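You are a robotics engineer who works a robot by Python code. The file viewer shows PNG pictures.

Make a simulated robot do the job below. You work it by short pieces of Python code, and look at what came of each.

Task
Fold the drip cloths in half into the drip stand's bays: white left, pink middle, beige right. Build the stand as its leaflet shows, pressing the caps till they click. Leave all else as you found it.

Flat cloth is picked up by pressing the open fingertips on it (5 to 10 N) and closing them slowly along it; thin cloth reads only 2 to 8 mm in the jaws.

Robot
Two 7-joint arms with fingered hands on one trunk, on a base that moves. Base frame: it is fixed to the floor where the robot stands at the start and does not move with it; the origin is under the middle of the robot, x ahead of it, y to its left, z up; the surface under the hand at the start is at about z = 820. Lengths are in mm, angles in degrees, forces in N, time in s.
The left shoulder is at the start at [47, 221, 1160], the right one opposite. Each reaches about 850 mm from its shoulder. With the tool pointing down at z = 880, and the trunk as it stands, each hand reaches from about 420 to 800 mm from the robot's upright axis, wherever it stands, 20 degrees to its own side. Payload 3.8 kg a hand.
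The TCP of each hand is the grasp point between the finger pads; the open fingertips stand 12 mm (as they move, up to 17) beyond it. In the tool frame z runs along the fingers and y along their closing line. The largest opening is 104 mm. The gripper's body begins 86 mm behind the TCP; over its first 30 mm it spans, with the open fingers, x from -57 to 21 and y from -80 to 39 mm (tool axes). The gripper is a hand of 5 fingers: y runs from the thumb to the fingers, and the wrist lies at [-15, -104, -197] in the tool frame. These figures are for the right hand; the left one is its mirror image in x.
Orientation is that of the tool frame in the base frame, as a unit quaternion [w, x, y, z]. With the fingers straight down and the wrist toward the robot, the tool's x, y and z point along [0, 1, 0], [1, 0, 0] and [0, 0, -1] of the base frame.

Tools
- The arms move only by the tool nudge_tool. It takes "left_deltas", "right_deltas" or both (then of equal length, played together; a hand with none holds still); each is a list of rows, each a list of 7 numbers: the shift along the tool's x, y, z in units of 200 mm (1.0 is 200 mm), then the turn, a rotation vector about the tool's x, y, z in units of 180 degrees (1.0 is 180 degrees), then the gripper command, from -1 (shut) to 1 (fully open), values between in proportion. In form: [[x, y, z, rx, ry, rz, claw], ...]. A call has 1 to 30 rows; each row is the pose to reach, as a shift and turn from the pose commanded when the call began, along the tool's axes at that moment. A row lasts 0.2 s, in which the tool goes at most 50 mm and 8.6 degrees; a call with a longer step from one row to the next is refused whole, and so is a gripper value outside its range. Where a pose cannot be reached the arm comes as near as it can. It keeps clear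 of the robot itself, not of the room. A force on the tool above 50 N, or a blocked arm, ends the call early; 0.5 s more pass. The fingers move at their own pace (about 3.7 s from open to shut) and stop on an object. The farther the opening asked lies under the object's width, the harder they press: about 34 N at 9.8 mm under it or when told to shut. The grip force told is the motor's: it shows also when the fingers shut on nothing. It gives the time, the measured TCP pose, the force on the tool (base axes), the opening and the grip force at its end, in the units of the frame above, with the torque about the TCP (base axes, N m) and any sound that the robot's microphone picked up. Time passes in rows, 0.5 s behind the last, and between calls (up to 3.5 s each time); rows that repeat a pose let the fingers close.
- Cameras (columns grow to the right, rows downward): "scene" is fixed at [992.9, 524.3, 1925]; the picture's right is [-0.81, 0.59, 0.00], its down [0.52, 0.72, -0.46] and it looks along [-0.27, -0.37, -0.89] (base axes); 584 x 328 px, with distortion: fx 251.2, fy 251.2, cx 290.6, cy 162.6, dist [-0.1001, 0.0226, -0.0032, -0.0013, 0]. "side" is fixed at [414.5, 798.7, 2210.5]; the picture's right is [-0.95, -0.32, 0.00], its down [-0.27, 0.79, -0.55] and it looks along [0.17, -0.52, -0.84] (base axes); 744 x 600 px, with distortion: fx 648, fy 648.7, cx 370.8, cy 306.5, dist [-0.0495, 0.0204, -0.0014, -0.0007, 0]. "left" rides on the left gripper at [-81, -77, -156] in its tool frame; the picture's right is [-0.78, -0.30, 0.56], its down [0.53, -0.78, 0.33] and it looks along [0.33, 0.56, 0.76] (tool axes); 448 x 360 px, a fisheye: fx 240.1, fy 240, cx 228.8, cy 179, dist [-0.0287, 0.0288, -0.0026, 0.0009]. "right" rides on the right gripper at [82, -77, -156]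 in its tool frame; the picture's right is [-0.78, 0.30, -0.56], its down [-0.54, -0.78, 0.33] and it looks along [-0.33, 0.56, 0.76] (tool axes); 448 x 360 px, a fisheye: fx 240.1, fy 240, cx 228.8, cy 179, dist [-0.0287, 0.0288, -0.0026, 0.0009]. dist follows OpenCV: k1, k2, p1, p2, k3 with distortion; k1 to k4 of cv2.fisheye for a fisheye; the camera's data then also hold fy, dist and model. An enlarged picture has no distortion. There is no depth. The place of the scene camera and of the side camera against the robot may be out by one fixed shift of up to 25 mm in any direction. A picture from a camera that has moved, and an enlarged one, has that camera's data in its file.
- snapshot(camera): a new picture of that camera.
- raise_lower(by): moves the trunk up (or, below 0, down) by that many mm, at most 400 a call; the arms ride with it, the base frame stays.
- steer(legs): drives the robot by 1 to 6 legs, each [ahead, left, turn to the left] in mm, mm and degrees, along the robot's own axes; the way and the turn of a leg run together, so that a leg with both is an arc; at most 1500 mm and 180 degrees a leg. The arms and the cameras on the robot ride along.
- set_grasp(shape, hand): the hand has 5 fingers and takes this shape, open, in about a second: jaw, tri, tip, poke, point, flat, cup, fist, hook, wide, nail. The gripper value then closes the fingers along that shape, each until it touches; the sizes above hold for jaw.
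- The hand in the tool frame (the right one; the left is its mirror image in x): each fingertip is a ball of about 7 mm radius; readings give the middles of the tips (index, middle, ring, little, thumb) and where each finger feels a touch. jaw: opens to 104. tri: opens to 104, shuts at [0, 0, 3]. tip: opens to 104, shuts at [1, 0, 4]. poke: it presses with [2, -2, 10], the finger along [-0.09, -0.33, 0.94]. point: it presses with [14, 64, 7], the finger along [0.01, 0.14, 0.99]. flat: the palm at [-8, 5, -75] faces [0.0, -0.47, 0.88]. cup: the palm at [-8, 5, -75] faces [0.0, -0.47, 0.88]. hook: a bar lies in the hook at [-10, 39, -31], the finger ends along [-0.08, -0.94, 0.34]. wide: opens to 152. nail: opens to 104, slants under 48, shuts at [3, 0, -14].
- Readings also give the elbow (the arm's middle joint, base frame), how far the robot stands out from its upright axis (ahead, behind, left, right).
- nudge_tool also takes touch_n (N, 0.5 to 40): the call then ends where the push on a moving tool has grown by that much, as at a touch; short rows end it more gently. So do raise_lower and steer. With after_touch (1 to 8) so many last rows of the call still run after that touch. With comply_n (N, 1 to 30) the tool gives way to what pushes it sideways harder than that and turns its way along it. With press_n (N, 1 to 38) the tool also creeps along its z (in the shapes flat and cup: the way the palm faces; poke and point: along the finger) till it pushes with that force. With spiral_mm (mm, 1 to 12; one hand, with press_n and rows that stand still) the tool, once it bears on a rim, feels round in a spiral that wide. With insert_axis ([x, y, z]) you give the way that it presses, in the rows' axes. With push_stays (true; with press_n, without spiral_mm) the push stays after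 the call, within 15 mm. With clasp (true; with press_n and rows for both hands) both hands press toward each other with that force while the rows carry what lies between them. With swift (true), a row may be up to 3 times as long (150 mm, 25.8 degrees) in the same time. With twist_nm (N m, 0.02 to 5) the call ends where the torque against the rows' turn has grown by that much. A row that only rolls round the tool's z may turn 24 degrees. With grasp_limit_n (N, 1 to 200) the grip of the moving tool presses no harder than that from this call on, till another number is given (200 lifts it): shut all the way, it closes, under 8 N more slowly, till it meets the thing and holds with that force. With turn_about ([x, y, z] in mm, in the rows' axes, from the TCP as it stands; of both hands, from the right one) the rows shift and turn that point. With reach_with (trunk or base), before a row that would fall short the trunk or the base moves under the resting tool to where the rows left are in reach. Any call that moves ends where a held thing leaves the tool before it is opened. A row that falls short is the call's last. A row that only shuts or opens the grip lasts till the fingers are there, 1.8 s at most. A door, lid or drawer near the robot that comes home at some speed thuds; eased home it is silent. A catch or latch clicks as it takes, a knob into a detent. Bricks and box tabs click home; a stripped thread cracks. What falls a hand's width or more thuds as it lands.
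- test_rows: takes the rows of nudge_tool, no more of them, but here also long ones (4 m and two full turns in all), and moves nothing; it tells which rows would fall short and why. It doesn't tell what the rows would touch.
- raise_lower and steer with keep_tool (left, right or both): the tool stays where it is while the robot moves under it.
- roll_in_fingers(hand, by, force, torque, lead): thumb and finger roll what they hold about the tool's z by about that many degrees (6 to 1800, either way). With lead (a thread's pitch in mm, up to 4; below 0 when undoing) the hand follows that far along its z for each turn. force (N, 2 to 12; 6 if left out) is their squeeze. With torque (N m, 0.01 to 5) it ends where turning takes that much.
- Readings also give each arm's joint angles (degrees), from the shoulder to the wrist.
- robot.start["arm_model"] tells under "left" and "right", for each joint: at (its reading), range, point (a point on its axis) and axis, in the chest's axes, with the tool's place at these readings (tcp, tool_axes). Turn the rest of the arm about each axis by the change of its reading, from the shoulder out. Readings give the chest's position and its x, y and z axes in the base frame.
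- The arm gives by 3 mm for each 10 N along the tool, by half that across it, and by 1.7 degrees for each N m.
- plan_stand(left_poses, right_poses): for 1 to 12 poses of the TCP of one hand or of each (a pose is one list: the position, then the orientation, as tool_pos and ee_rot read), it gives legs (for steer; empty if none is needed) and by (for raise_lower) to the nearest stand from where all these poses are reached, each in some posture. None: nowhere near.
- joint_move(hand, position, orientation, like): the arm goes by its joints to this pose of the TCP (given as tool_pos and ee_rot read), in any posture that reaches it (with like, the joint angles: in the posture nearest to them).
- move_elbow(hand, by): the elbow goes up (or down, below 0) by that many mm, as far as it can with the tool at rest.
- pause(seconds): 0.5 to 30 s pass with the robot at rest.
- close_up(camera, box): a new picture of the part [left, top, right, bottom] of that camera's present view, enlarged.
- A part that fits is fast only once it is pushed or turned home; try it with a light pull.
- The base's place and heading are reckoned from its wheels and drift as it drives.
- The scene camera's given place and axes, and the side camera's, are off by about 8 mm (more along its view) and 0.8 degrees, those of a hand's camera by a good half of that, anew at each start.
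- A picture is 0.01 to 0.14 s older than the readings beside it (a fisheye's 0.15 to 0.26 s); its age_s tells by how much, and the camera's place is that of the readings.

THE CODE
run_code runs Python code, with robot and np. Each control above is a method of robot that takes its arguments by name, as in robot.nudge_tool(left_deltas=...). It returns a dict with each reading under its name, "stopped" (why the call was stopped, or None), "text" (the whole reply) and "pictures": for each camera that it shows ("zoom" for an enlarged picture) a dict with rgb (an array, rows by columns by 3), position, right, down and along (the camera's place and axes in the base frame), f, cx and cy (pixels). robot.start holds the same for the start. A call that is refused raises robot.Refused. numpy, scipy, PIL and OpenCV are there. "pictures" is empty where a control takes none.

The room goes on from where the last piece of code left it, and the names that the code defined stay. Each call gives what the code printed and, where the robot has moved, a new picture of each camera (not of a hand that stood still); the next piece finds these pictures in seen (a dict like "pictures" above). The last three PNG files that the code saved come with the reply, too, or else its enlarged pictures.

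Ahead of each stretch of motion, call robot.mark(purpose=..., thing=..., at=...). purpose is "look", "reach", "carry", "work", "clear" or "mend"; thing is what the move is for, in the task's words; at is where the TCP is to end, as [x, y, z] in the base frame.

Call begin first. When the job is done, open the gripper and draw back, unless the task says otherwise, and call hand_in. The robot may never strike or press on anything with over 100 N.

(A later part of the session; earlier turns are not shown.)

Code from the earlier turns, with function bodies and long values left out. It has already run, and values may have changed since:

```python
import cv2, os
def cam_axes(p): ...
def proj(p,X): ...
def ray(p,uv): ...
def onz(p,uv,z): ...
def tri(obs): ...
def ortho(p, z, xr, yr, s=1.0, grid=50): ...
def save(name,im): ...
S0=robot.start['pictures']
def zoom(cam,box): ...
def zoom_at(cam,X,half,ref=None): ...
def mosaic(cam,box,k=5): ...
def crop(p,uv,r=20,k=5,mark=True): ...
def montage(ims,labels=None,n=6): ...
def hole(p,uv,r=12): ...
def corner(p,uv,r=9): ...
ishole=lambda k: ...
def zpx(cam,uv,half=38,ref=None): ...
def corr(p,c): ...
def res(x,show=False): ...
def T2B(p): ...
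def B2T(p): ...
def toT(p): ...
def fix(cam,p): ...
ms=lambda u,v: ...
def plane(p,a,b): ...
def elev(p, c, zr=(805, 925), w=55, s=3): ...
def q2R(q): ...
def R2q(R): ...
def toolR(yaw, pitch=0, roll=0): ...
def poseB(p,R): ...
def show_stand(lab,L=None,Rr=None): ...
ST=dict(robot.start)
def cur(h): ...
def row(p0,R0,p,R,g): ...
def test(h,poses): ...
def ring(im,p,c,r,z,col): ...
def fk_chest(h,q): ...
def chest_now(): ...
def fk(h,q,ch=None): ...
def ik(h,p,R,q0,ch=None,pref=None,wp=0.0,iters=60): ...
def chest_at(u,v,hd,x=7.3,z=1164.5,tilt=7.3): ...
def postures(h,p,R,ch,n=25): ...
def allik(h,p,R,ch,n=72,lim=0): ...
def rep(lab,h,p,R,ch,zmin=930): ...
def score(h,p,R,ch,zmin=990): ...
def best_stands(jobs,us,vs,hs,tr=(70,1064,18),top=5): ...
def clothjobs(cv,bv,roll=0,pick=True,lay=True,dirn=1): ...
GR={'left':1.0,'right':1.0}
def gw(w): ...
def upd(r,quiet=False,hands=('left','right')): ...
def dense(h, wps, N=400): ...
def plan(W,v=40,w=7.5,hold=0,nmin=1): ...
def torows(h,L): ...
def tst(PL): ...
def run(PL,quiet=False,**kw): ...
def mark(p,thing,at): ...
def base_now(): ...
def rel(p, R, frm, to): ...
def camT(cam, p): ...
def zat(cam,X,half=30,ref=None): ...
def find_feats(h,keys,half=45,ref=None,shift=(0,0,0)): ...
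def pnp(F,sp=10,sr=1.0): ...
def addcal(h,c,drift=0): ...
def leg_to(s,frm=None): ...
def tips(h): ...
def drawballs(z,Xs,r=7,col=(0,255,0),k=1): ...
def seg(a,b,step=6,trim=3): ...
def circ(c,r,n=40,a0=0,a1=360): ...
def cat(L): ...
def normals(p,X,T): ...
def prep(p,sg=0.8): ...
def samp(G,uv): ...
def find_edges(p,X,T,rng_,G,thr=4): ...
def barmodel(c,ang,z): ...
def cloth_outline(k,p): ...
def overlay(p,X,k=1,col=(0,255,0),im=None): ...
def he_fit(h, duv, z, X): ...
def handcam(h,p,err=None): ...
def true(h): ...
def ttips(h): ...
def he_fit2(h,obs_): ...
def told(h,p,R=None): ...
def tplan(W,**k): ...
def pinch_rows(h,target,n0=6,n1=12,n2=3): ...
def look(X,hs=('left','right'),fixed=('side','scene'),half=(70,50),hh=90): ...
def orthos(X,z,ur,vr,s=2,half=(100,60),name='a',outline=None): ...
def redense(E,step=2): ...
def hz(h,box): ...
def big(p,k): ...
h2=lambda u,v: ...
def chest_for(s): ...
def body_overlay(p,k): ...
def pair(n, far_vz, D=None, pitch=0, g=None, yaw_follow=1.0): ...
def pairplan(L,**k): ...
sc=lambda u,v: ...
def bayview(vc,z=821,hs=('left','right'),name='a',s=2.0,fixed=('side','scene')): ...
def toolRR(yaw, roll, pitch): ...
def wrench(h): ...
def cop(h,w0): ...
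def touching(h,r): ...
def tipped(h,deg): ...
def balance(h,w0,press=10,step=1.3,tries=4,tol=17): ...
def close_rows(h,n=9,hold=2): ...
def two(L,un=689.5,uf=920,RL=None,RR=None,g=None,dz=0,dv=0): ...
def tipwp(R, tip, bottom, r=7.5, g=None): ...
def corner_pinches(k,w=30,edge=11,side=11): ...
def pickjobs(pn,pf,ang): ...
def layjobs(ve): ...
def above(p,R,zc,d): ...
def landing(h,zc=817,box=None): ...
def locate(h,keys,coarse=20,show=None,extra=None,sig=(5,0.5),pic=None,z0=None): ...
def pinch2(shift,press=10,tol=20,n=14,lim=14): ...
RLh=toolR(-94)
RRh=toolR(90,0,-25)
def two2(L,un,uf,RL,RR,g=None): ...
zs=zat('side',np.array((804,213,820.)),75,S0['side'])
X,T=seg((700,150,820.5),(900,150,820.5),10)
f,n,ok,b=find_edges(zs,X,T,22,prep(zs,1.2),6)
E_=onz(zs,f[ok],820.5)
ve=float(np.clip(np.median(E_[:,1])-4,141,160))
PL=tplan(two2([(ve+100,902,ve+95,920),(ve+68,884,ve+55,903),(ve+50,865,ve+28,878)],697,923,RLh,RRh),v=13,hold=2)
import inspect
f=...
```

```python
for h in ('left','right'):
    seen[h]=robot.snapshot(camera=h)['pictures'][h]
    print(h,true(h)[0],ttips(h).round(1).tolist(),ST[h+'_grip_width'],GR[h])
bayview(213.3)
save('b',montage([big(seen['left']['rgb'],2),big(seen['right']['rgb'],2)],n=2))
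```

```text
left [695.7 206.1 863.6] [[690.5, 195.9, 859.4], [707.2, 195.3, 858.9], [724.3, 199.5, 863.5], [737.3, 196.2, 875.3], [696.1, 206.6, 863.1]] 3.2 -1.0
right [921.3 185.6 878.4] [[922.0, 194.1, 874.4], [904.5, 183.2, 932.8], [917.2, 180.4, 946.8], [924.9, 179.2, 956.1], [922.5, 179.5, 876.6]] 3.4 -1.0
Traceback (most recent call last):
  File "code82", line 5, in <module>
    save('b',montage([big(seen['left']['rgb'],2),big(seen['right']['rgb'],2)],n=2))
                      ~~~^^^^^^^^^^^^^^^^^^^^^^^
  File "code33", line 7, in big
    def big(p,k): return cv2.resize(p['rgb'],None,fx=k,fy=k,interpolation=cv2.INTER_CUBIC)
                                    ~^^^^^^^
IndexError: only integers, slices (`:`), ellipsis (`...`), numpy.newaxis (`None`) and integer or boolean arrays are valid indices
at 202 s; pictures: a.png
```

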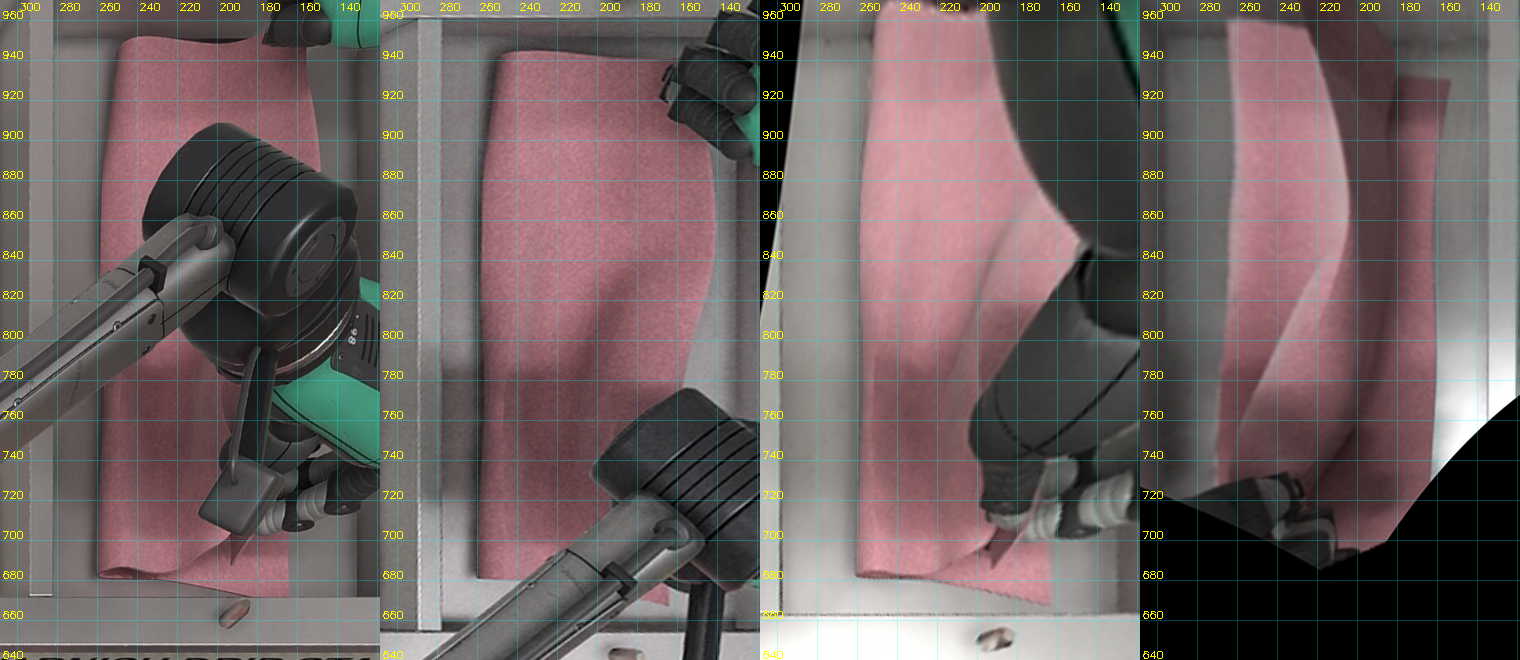

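```python
save('b',montage([big(seen['left'],2),big(seen['right'],2)],n=2))
zl=zoom('left',[150,130,330,290]);zr=zoom('right',[130,130,310,290])
save('c',montage([zl['rgb'],zr['rgb']],n=2))
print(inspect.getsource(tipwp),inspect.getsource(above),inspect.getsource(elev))
```

```text
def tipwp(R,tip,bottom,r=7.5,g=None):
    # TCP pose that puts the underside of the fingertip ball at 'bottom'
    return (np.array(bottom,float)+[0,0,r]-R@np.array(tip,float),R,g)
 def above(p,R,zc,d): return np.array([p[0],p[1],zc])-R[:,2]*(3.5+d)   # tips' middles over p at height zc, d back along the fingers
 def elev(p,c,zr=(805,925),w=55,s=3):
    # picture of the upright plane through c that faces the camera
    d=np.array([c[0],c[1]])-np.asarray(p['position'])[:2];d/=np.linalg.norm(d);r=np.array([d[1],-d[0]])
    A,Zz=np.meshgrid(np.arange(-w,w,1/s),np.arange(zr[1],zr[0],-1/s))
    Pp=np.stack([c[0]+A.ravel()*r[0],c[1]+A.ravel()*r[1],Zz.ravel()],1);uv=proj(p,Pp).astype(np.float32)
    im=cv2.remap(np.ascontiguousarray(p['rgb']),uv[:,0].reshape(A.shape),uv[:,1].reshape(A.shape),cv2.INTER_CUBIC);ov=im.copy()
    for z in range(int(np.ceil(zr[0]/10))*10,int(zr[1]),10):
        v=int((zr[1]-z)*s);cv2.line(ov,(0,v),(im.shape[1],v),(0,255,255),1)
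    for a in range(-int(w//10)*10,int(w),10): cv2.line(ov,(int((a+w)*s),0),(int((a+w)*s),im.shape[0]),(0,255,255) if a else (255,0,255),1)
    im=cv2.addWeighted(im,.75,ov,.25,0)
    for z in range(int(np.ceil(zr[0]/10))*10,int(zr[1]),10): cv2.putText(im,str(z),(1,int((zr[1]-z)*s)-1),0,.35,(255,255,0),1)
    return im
at 202 s; pictures: b.png, c.png
```

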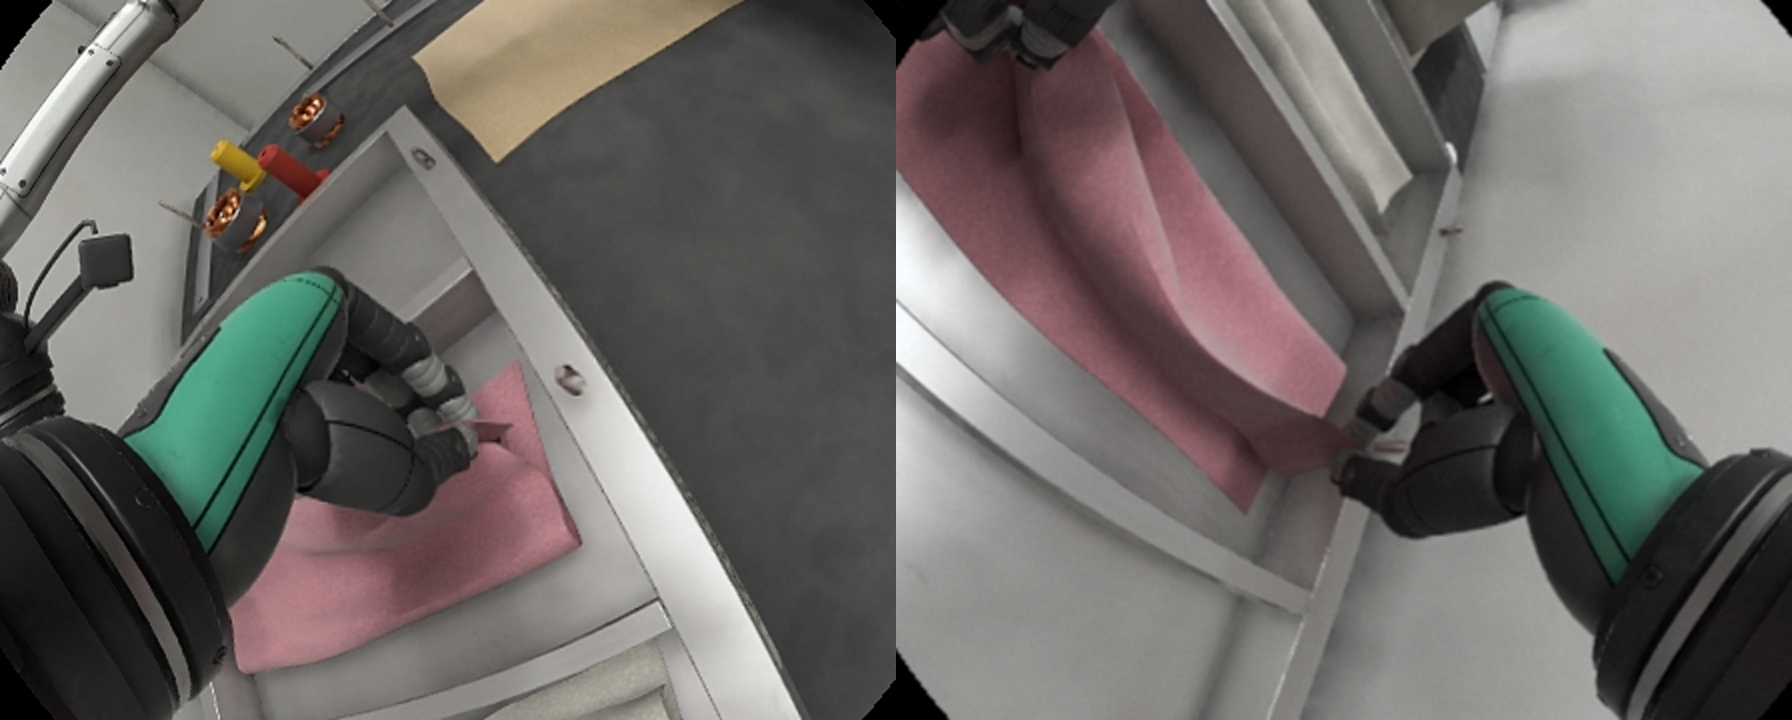

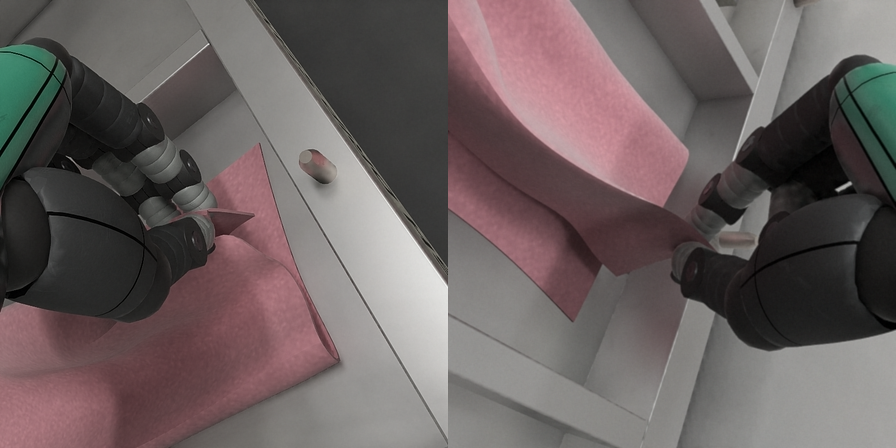

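```python
mark('work','pink drip cloth',(922,207,835))
RLc=true('left')[1];RRc=true('right')[1]
W={'left':[((696,206,856),RLc,None),((696.5,215,848),RLc,None),((697,224,842),RLc,None)],
   'right':[((921.5,177,867),RRc,None),((922,188,858),RRc,None),((922,198,848),RRc,None)]}
PL=tplan(W,v=8)
tst(PL);r=run(PL)
bayview(213.3)
zl=zoom('left',[150,130,330,290]);zr=zoom('right',[130,130,310,290])
save('c',montage([zl['rgb'],zr['rgb']],n=2))
```

```text
test 7 rows: every row is in reach
t 204.4 stopped None base [181.5 228.2] 12.4
  left [699.3 236.4 843.3] yaw -93.9 z [0.008, 0.001, -1.0] F [ 0.4 -0.1  0.5] w 3.2 gf 25.1 q [107, 16, -94, 79, 120, -62, -51] el [ 488.  573. 1055.]
  right [920.8 218.4 849.9] yaw 90.9 z [0.43, 0.001, -0.903] F [ 0.4  0.4 -0.5] w 3.4 gf 4.3 q [101, 39, -85, 68, 104, -51, -65] el [ 583.  -78. 1032.]
at 204 s; pictures: scene, right, left, side, a.png, c.png
```

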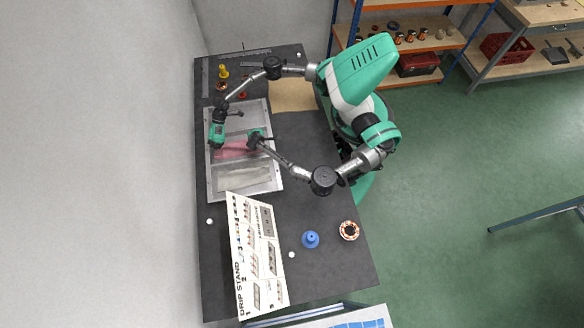

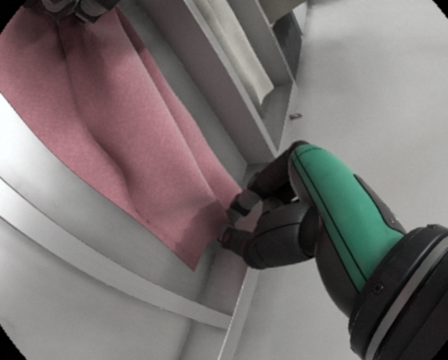

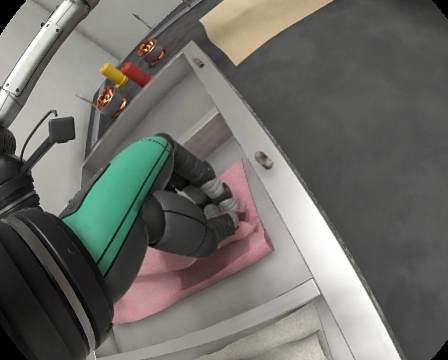

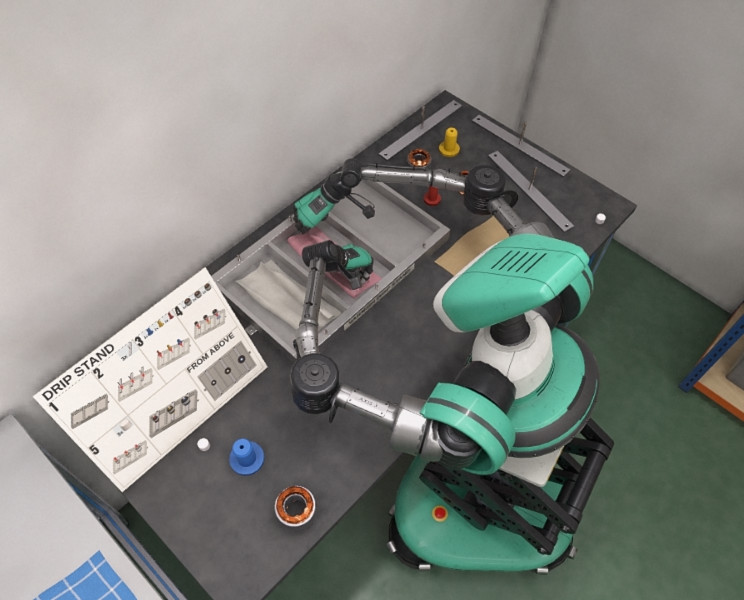

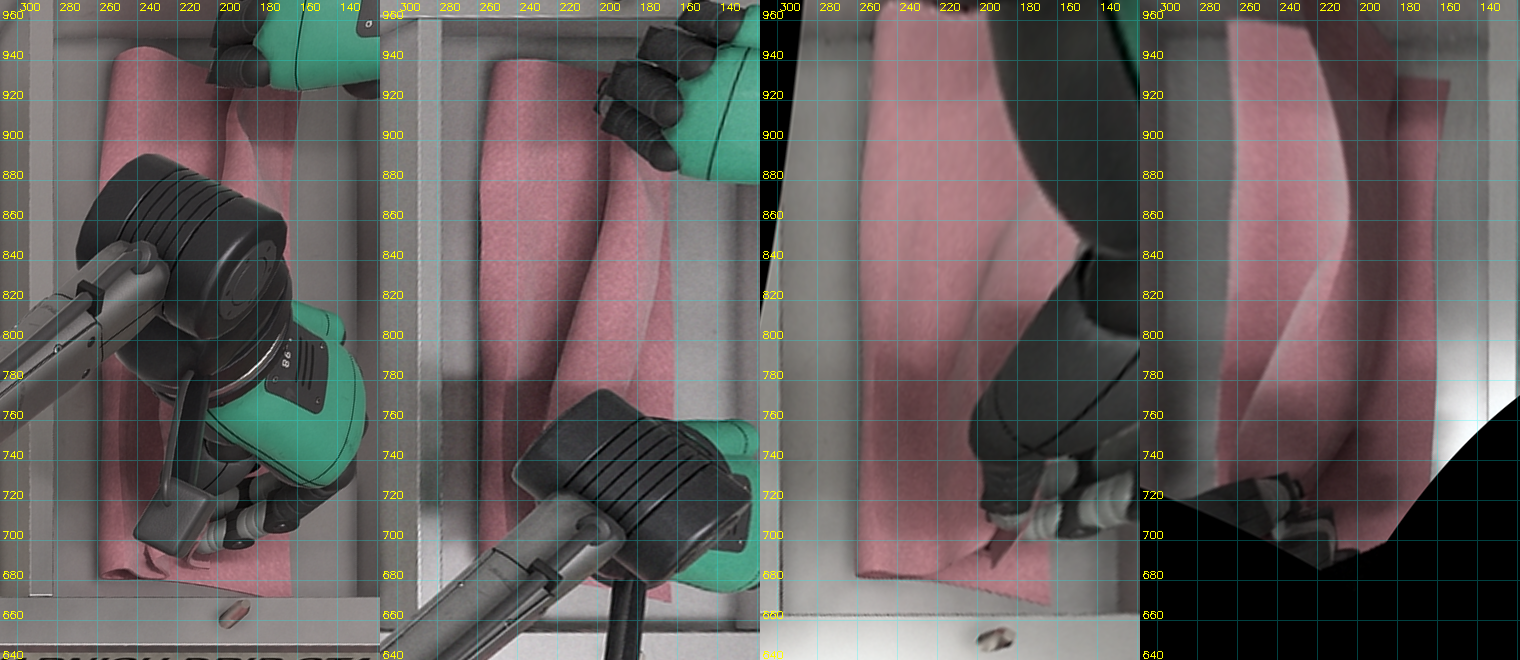

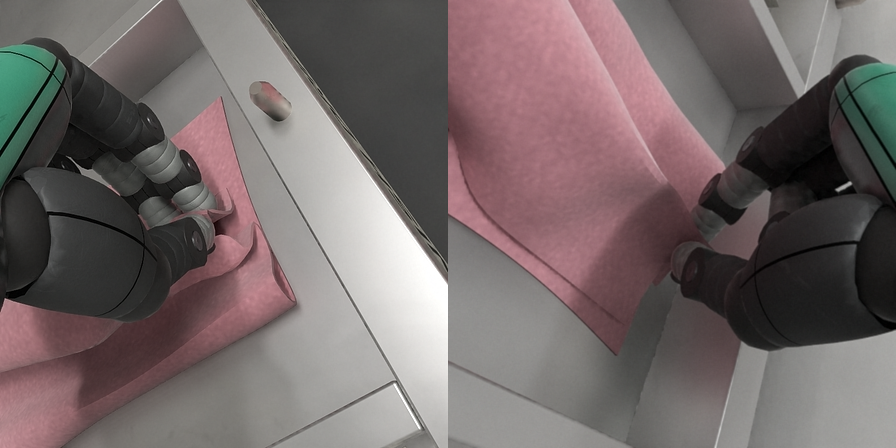

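```python
def fresh(hs=('left','right')):
    for h in hs: seen[h]=robot.snapshot(camera=h)['pictures'][h]
fresh()
bayview(213.3)
z1=zat('side',np.array((690,220,830.)),22,S0['side']);z2=zat('side',np.array((920,215,830.)),22,S0['side'])
z3=zat('scene',np.array((920,215,830.)),16,S0['scene'])
save('b',montage([z1['rgb'],z2['rgb']],n=2))
zl=zoom('left',[215,185,290,260]);zr=zoom('right',[160,180,260,280]);zr2=zoom('right',[10,0,190,180]);zl2=zoom('left',[90,220,200,330])
save('c',montage([zl['rgb'],zr['rgb'],zr2['rgb'],zl2['rgb']],n=4))
```

```text
at 204 s; pictures: a.png, b.png, c.png
```

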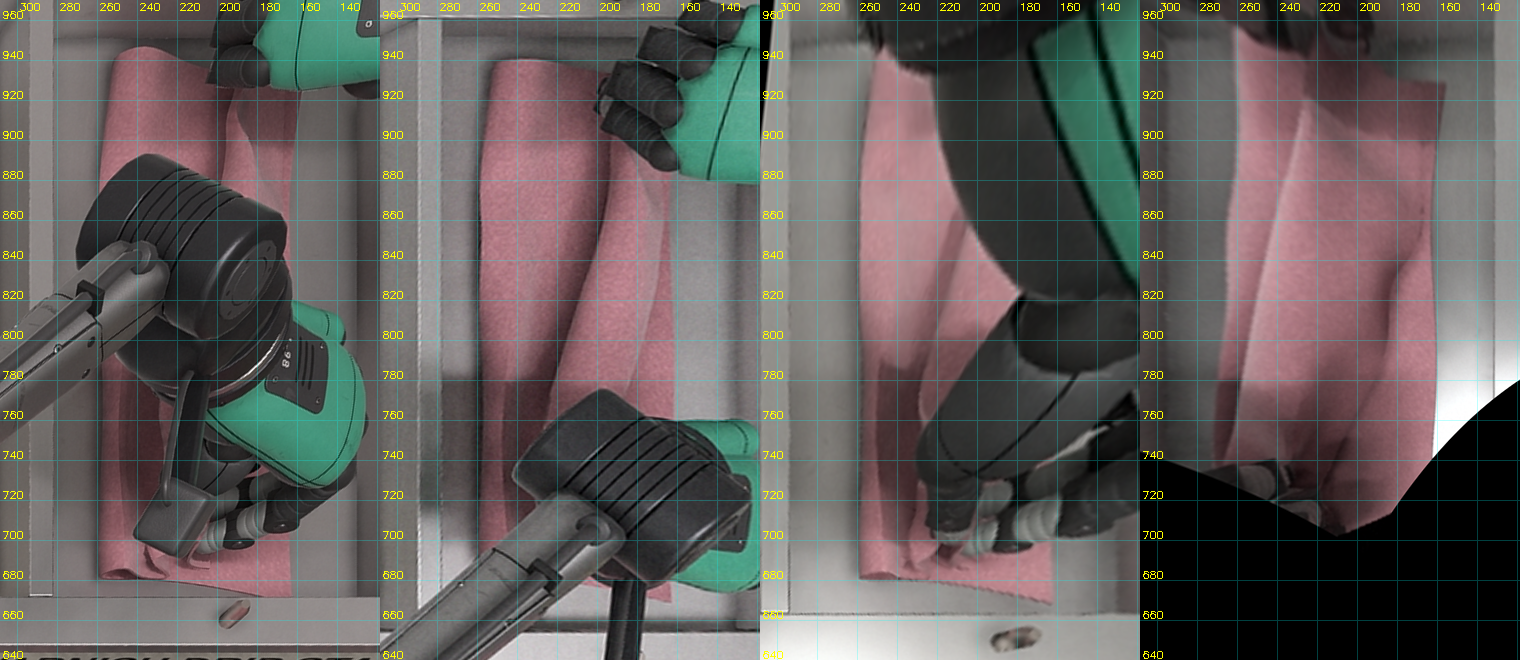

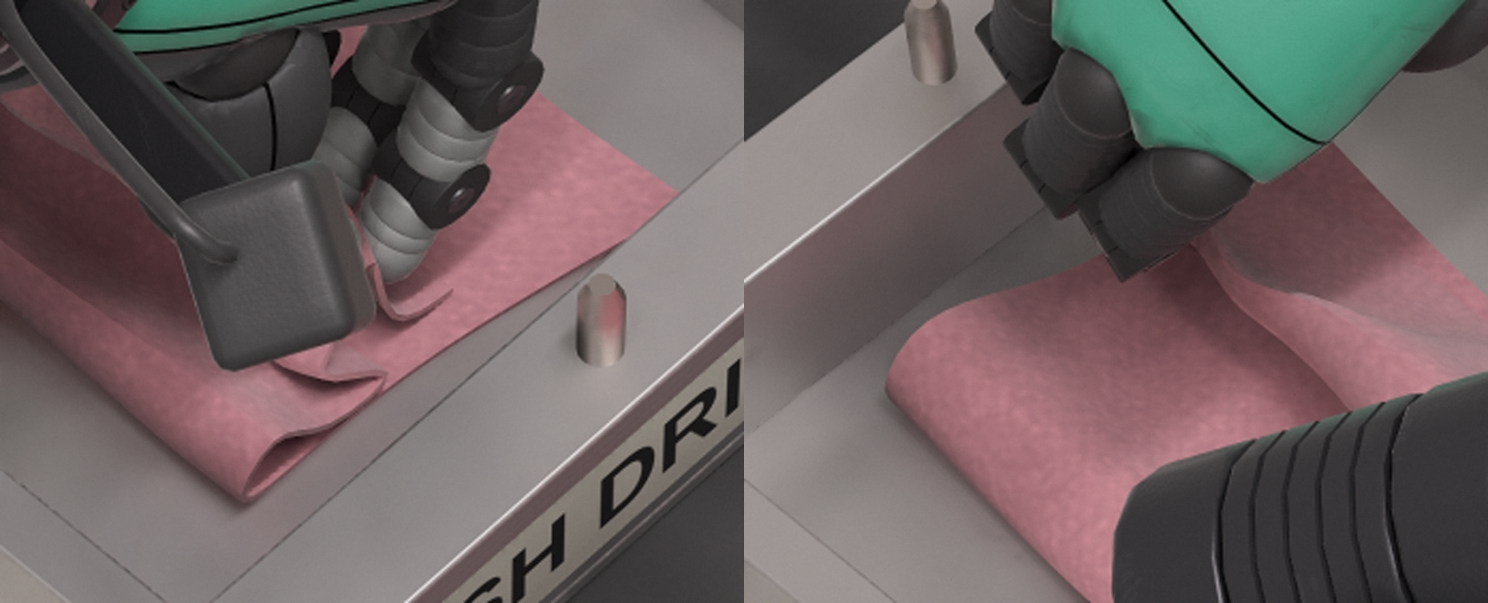

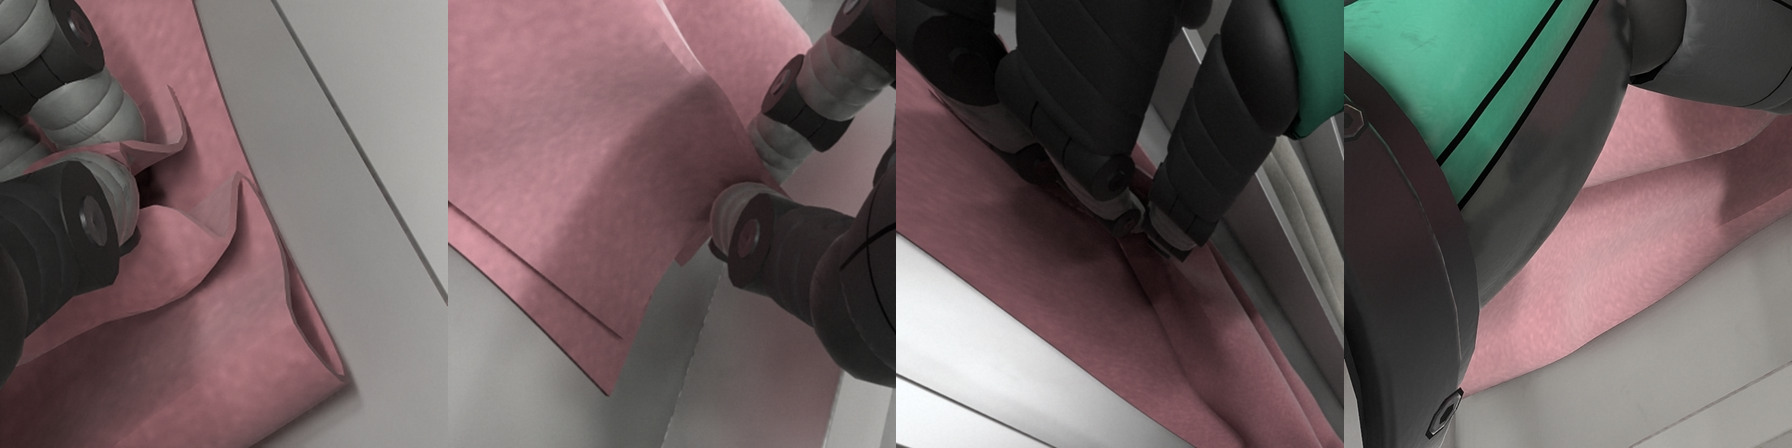

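```python
mark('mend','pink drip cloth',(922,295,898))
W={'left':[((696,238,864),RLc,None),((695,270,879),RLc,None),((694,301,882),RLc,None)],
   'right':[((922,222,878),RRc,None),((922,260,895),RRc,None),((922,295,898),RRc,None)]}
PL=tplan(W,v=12)
ok=tst(PL)
if ok:
    r=run(PL);fresh();bayview(213.3)
    z1=zat('side',np.array((690,250,840.)),30,S0['side']);z2=zat('side',np.array((920,250,840.)),30,S0['side'])
    save('b',montage([z1['rgb'],z2['rgb']],n=2))
    zl=zoom('left',[150,130,330,290]);zr=zoom('right',[130,130,310,290])
    save('c',montage([zl['rgb'],zr['rgb']],n=2))
```

```text
test 11 rows: every row is in reach
t 207.2 stopped None base [181.5 228.1] 12.4
  left [695.8 314.7 883.6] yaw -93.9 z [0.008, 0.001, -1.0] F [ 0.1 -0.3  0.4] w 3.2 gf 24.9 q [109, 27, -90, 84, 123, -69, -55] el [ 460.  624. 1067.]
  right [922.2 316.3 899.8] yaw 90.9 z [0.431, 0.007, -0.903] F [ 0.3  0.3 -0.2] w 3.4 gf 4.9 q [106, 24, -85, 57, 102, -53, -58] el [ 601.   -2. 1057.]
at 212 s; pictures: scene, right, left, side, a.png, b.png, c.png
```

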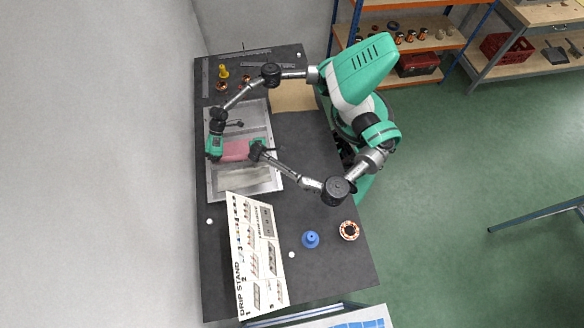

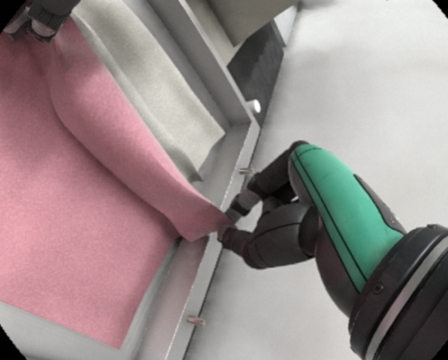

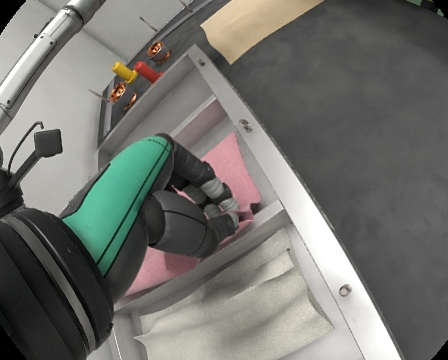

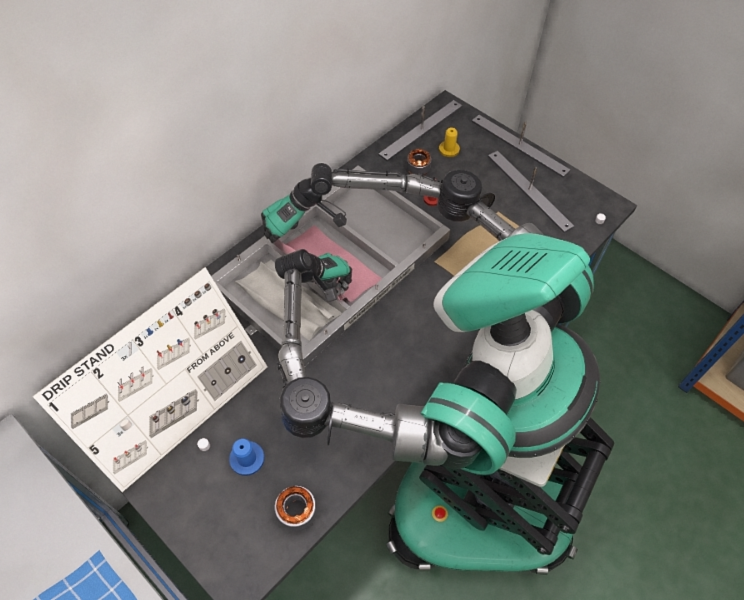

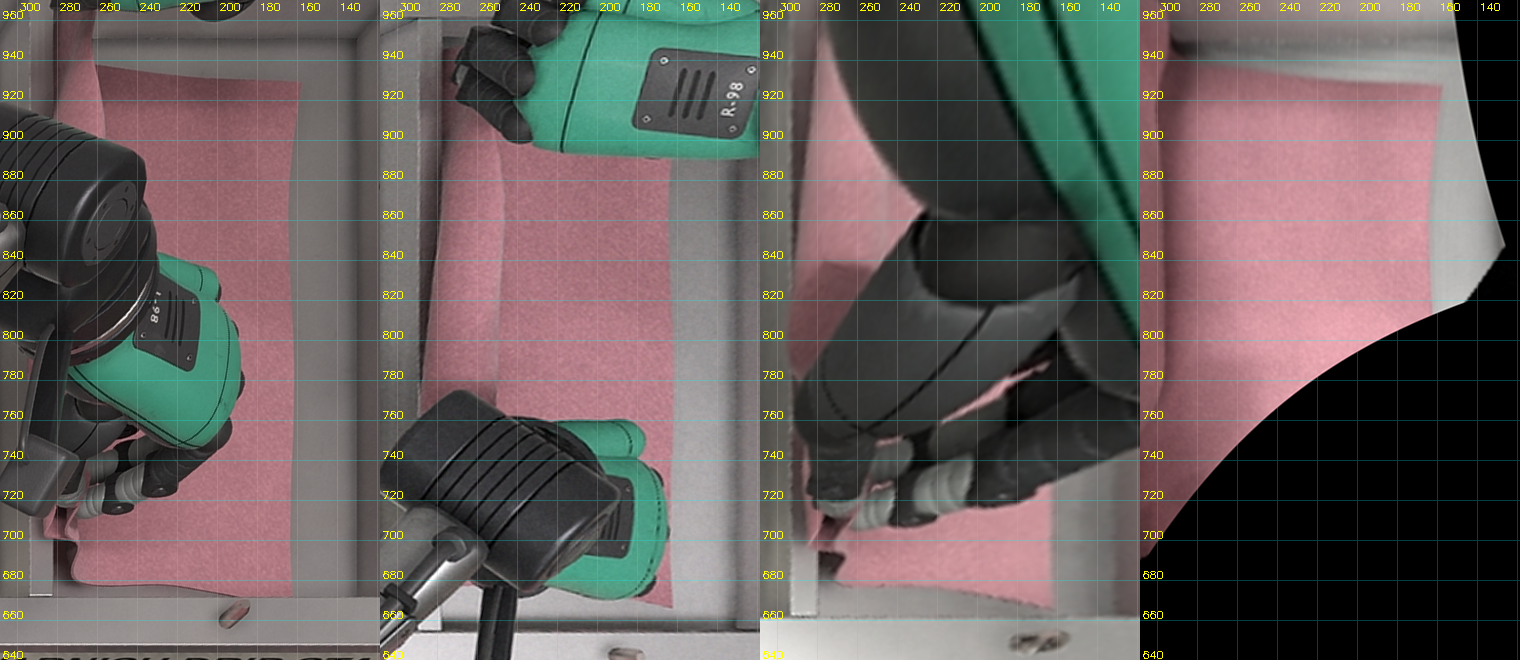

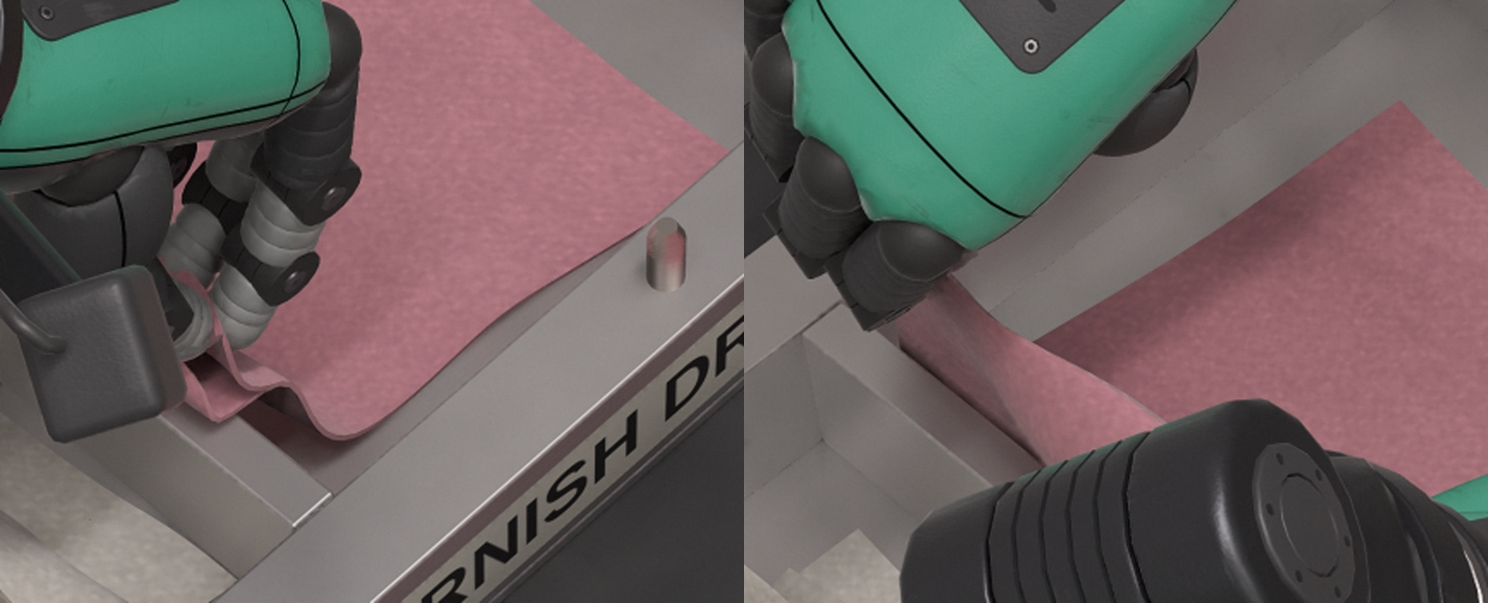

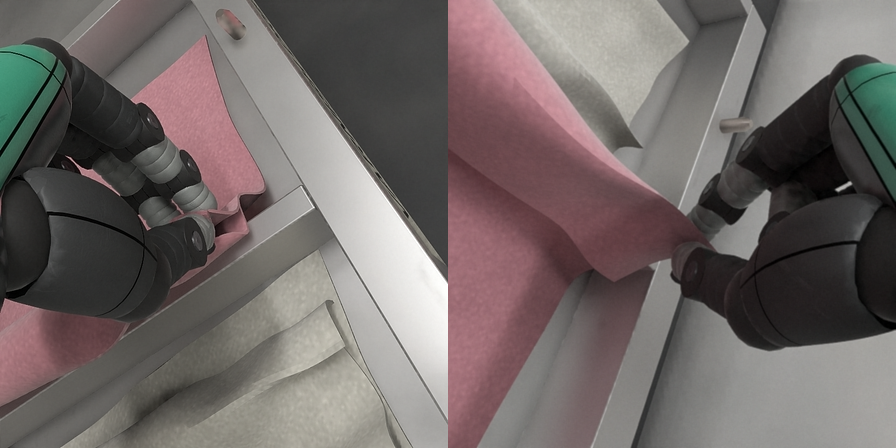

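```python
def prof(p,u,vr=(140,320),zr=(810,910),s=4):
    A,Zz=np.meshgrid(np.arange(vr[1],vr[0],-1/s),np.arange(zr[1],zr[0],-1/s))
    Pp=np.stack([np.full(A.size,u),A.ravel(),Zz.ravel()],1);uv=proj(p,Pp).astype(np.float32)
    im=cv2.remap(np.ascontiguousarray(p['rgb']),uv[:,0].reshape(A.shape),uv[:,1].reshape(A.shape),cv2.INTER_CUBIC);ov=im.copy()
    for z in range(int(np.ceil(zr[0]/10))*10,int(zr[1]),10): cv2.line(ov,(0,int((zr[1]-z)*s)),(im.shape[1],int((zr[1]-z)*s)),(0,255,255),1)
    for v in range(int(np.ceil(vr[0]/10))*10,int(vr[1]),10): cv2.line(ov,(int((vr[1]-v)*s),0),(int((vr[1]-v)*s),im.shape[0]),(0,255,255),1)
    im=cv2.addWeighted(im,.8,ov,.2,0)
    for z in range(int(np.ceil(zr[0]/10))*10,int(zr[1]),10): cv2.putText(im,str(z),(1,int((zr[1]-z)*s)-1),0,.35,(255,255,0),1)
    for v in range(int(np.ceil(vr[0]/20))*20,int(vr[1]),20): cv2.putText(im,str(v),(int((vr[1]-v)*s)-10,10),0,.35,(255,255,0),1)
    return im
ZL=handcam('left',zoom('left',[205,160,295,250]));ZS=zat('side',np.array((690,270,850.)),18,S0['side'])
save('a',montage([cv2.resize(ZL['rgb'],(800,800)),cv2.resize(ZS['rgb'],(992,800))],n=2))
save('b',montage([prof(ZS,679),prof(ZL,679)],n=2))
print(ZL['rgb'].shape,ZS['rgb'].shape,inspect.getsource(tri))
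```

```text
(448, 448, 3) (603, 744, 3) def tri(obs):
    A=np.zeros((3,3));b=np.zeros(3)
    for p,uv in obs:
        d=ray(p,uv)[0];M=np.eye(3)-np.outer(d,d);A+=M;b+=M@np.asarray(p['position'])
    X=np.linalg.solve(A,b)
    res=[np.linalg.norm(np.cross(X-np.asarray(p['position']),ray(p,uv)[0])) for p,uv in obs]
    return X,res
at 214 s; pictures: a.png, b.png
```

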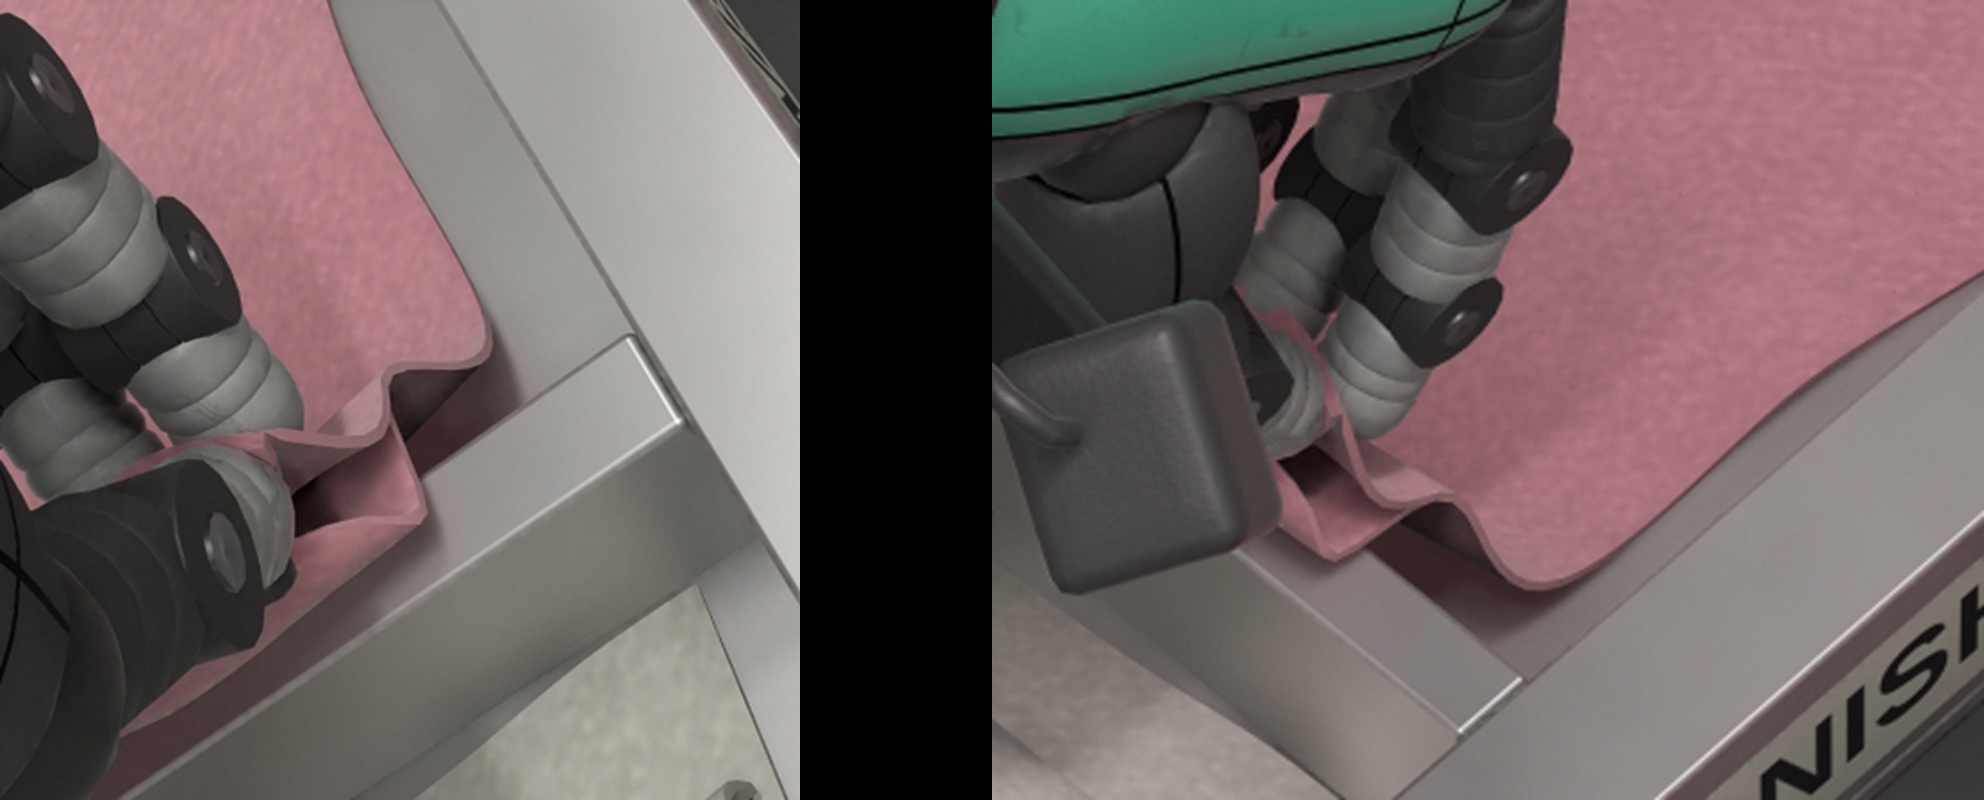

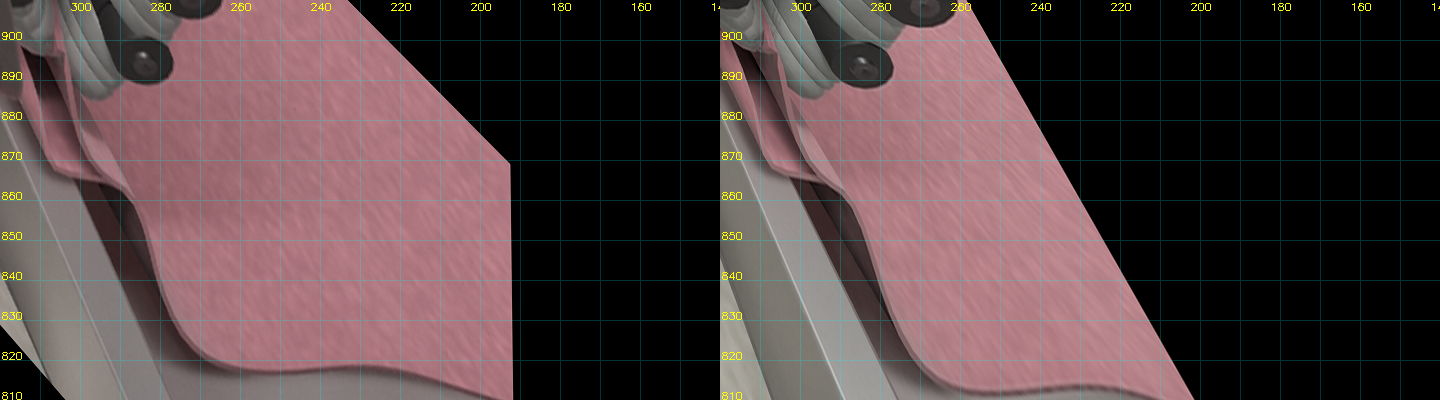

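```python
mark('work','pink drip cloth',(922,244,871))
W={'left':[((692,293,870),RLc,None),((691,278,860),RLc,None),((690,263,852),RLc,None)],
   'right':[((922,285,889),RRc,None),((922,266,879),RRc,None),((922,244,871),RRc,None)]}
PL=tplan(W,v=10)
def views():
    fresh();bayview(213.3)
    z1=zat('side',np.array((690,235,835.)),26,S0['side']);z2=zat('side',np.array((920,235,835.)),26,S0['side'])
    save('b',montage([z1['rgb'],z2['rgb']],n=2))
    zl=zoom('left',[170,140,320,290]);zr=zoom('right',[130,150,290,310])
    save('c',montage([cv2.resize(z['rgb'],(700,700)) for z in (zl,zr)],n=2))
if tst(PL): r=run(PL);views()
```

```text
test 8 rows: every row is in reach
t 215.8 stopped None base [181.5 228.2] 12.4
  left [691.9 274.9 853.1] yaw -93.9 z [0.008, 0.001, -1.0] F [ 0.3 -0.3  0.2] w 3.2 gf 24.8 q [107, 23, -92, 84, 120, -64, -52] el [ 473.  604. 1057.]
  right [921.2 264.5 872. ] yaw 90.8 z [0.428, 0.0, -0.904] F [ 0.3  0.  -0.6] w 3.4 gf 4.8 q [104, 32, -87, 64, 103, -51, -61] el [ 594.  -45. 1046.]
at 221 s; pictures: scene, right, left, side, a.png, b.png, c.png
```

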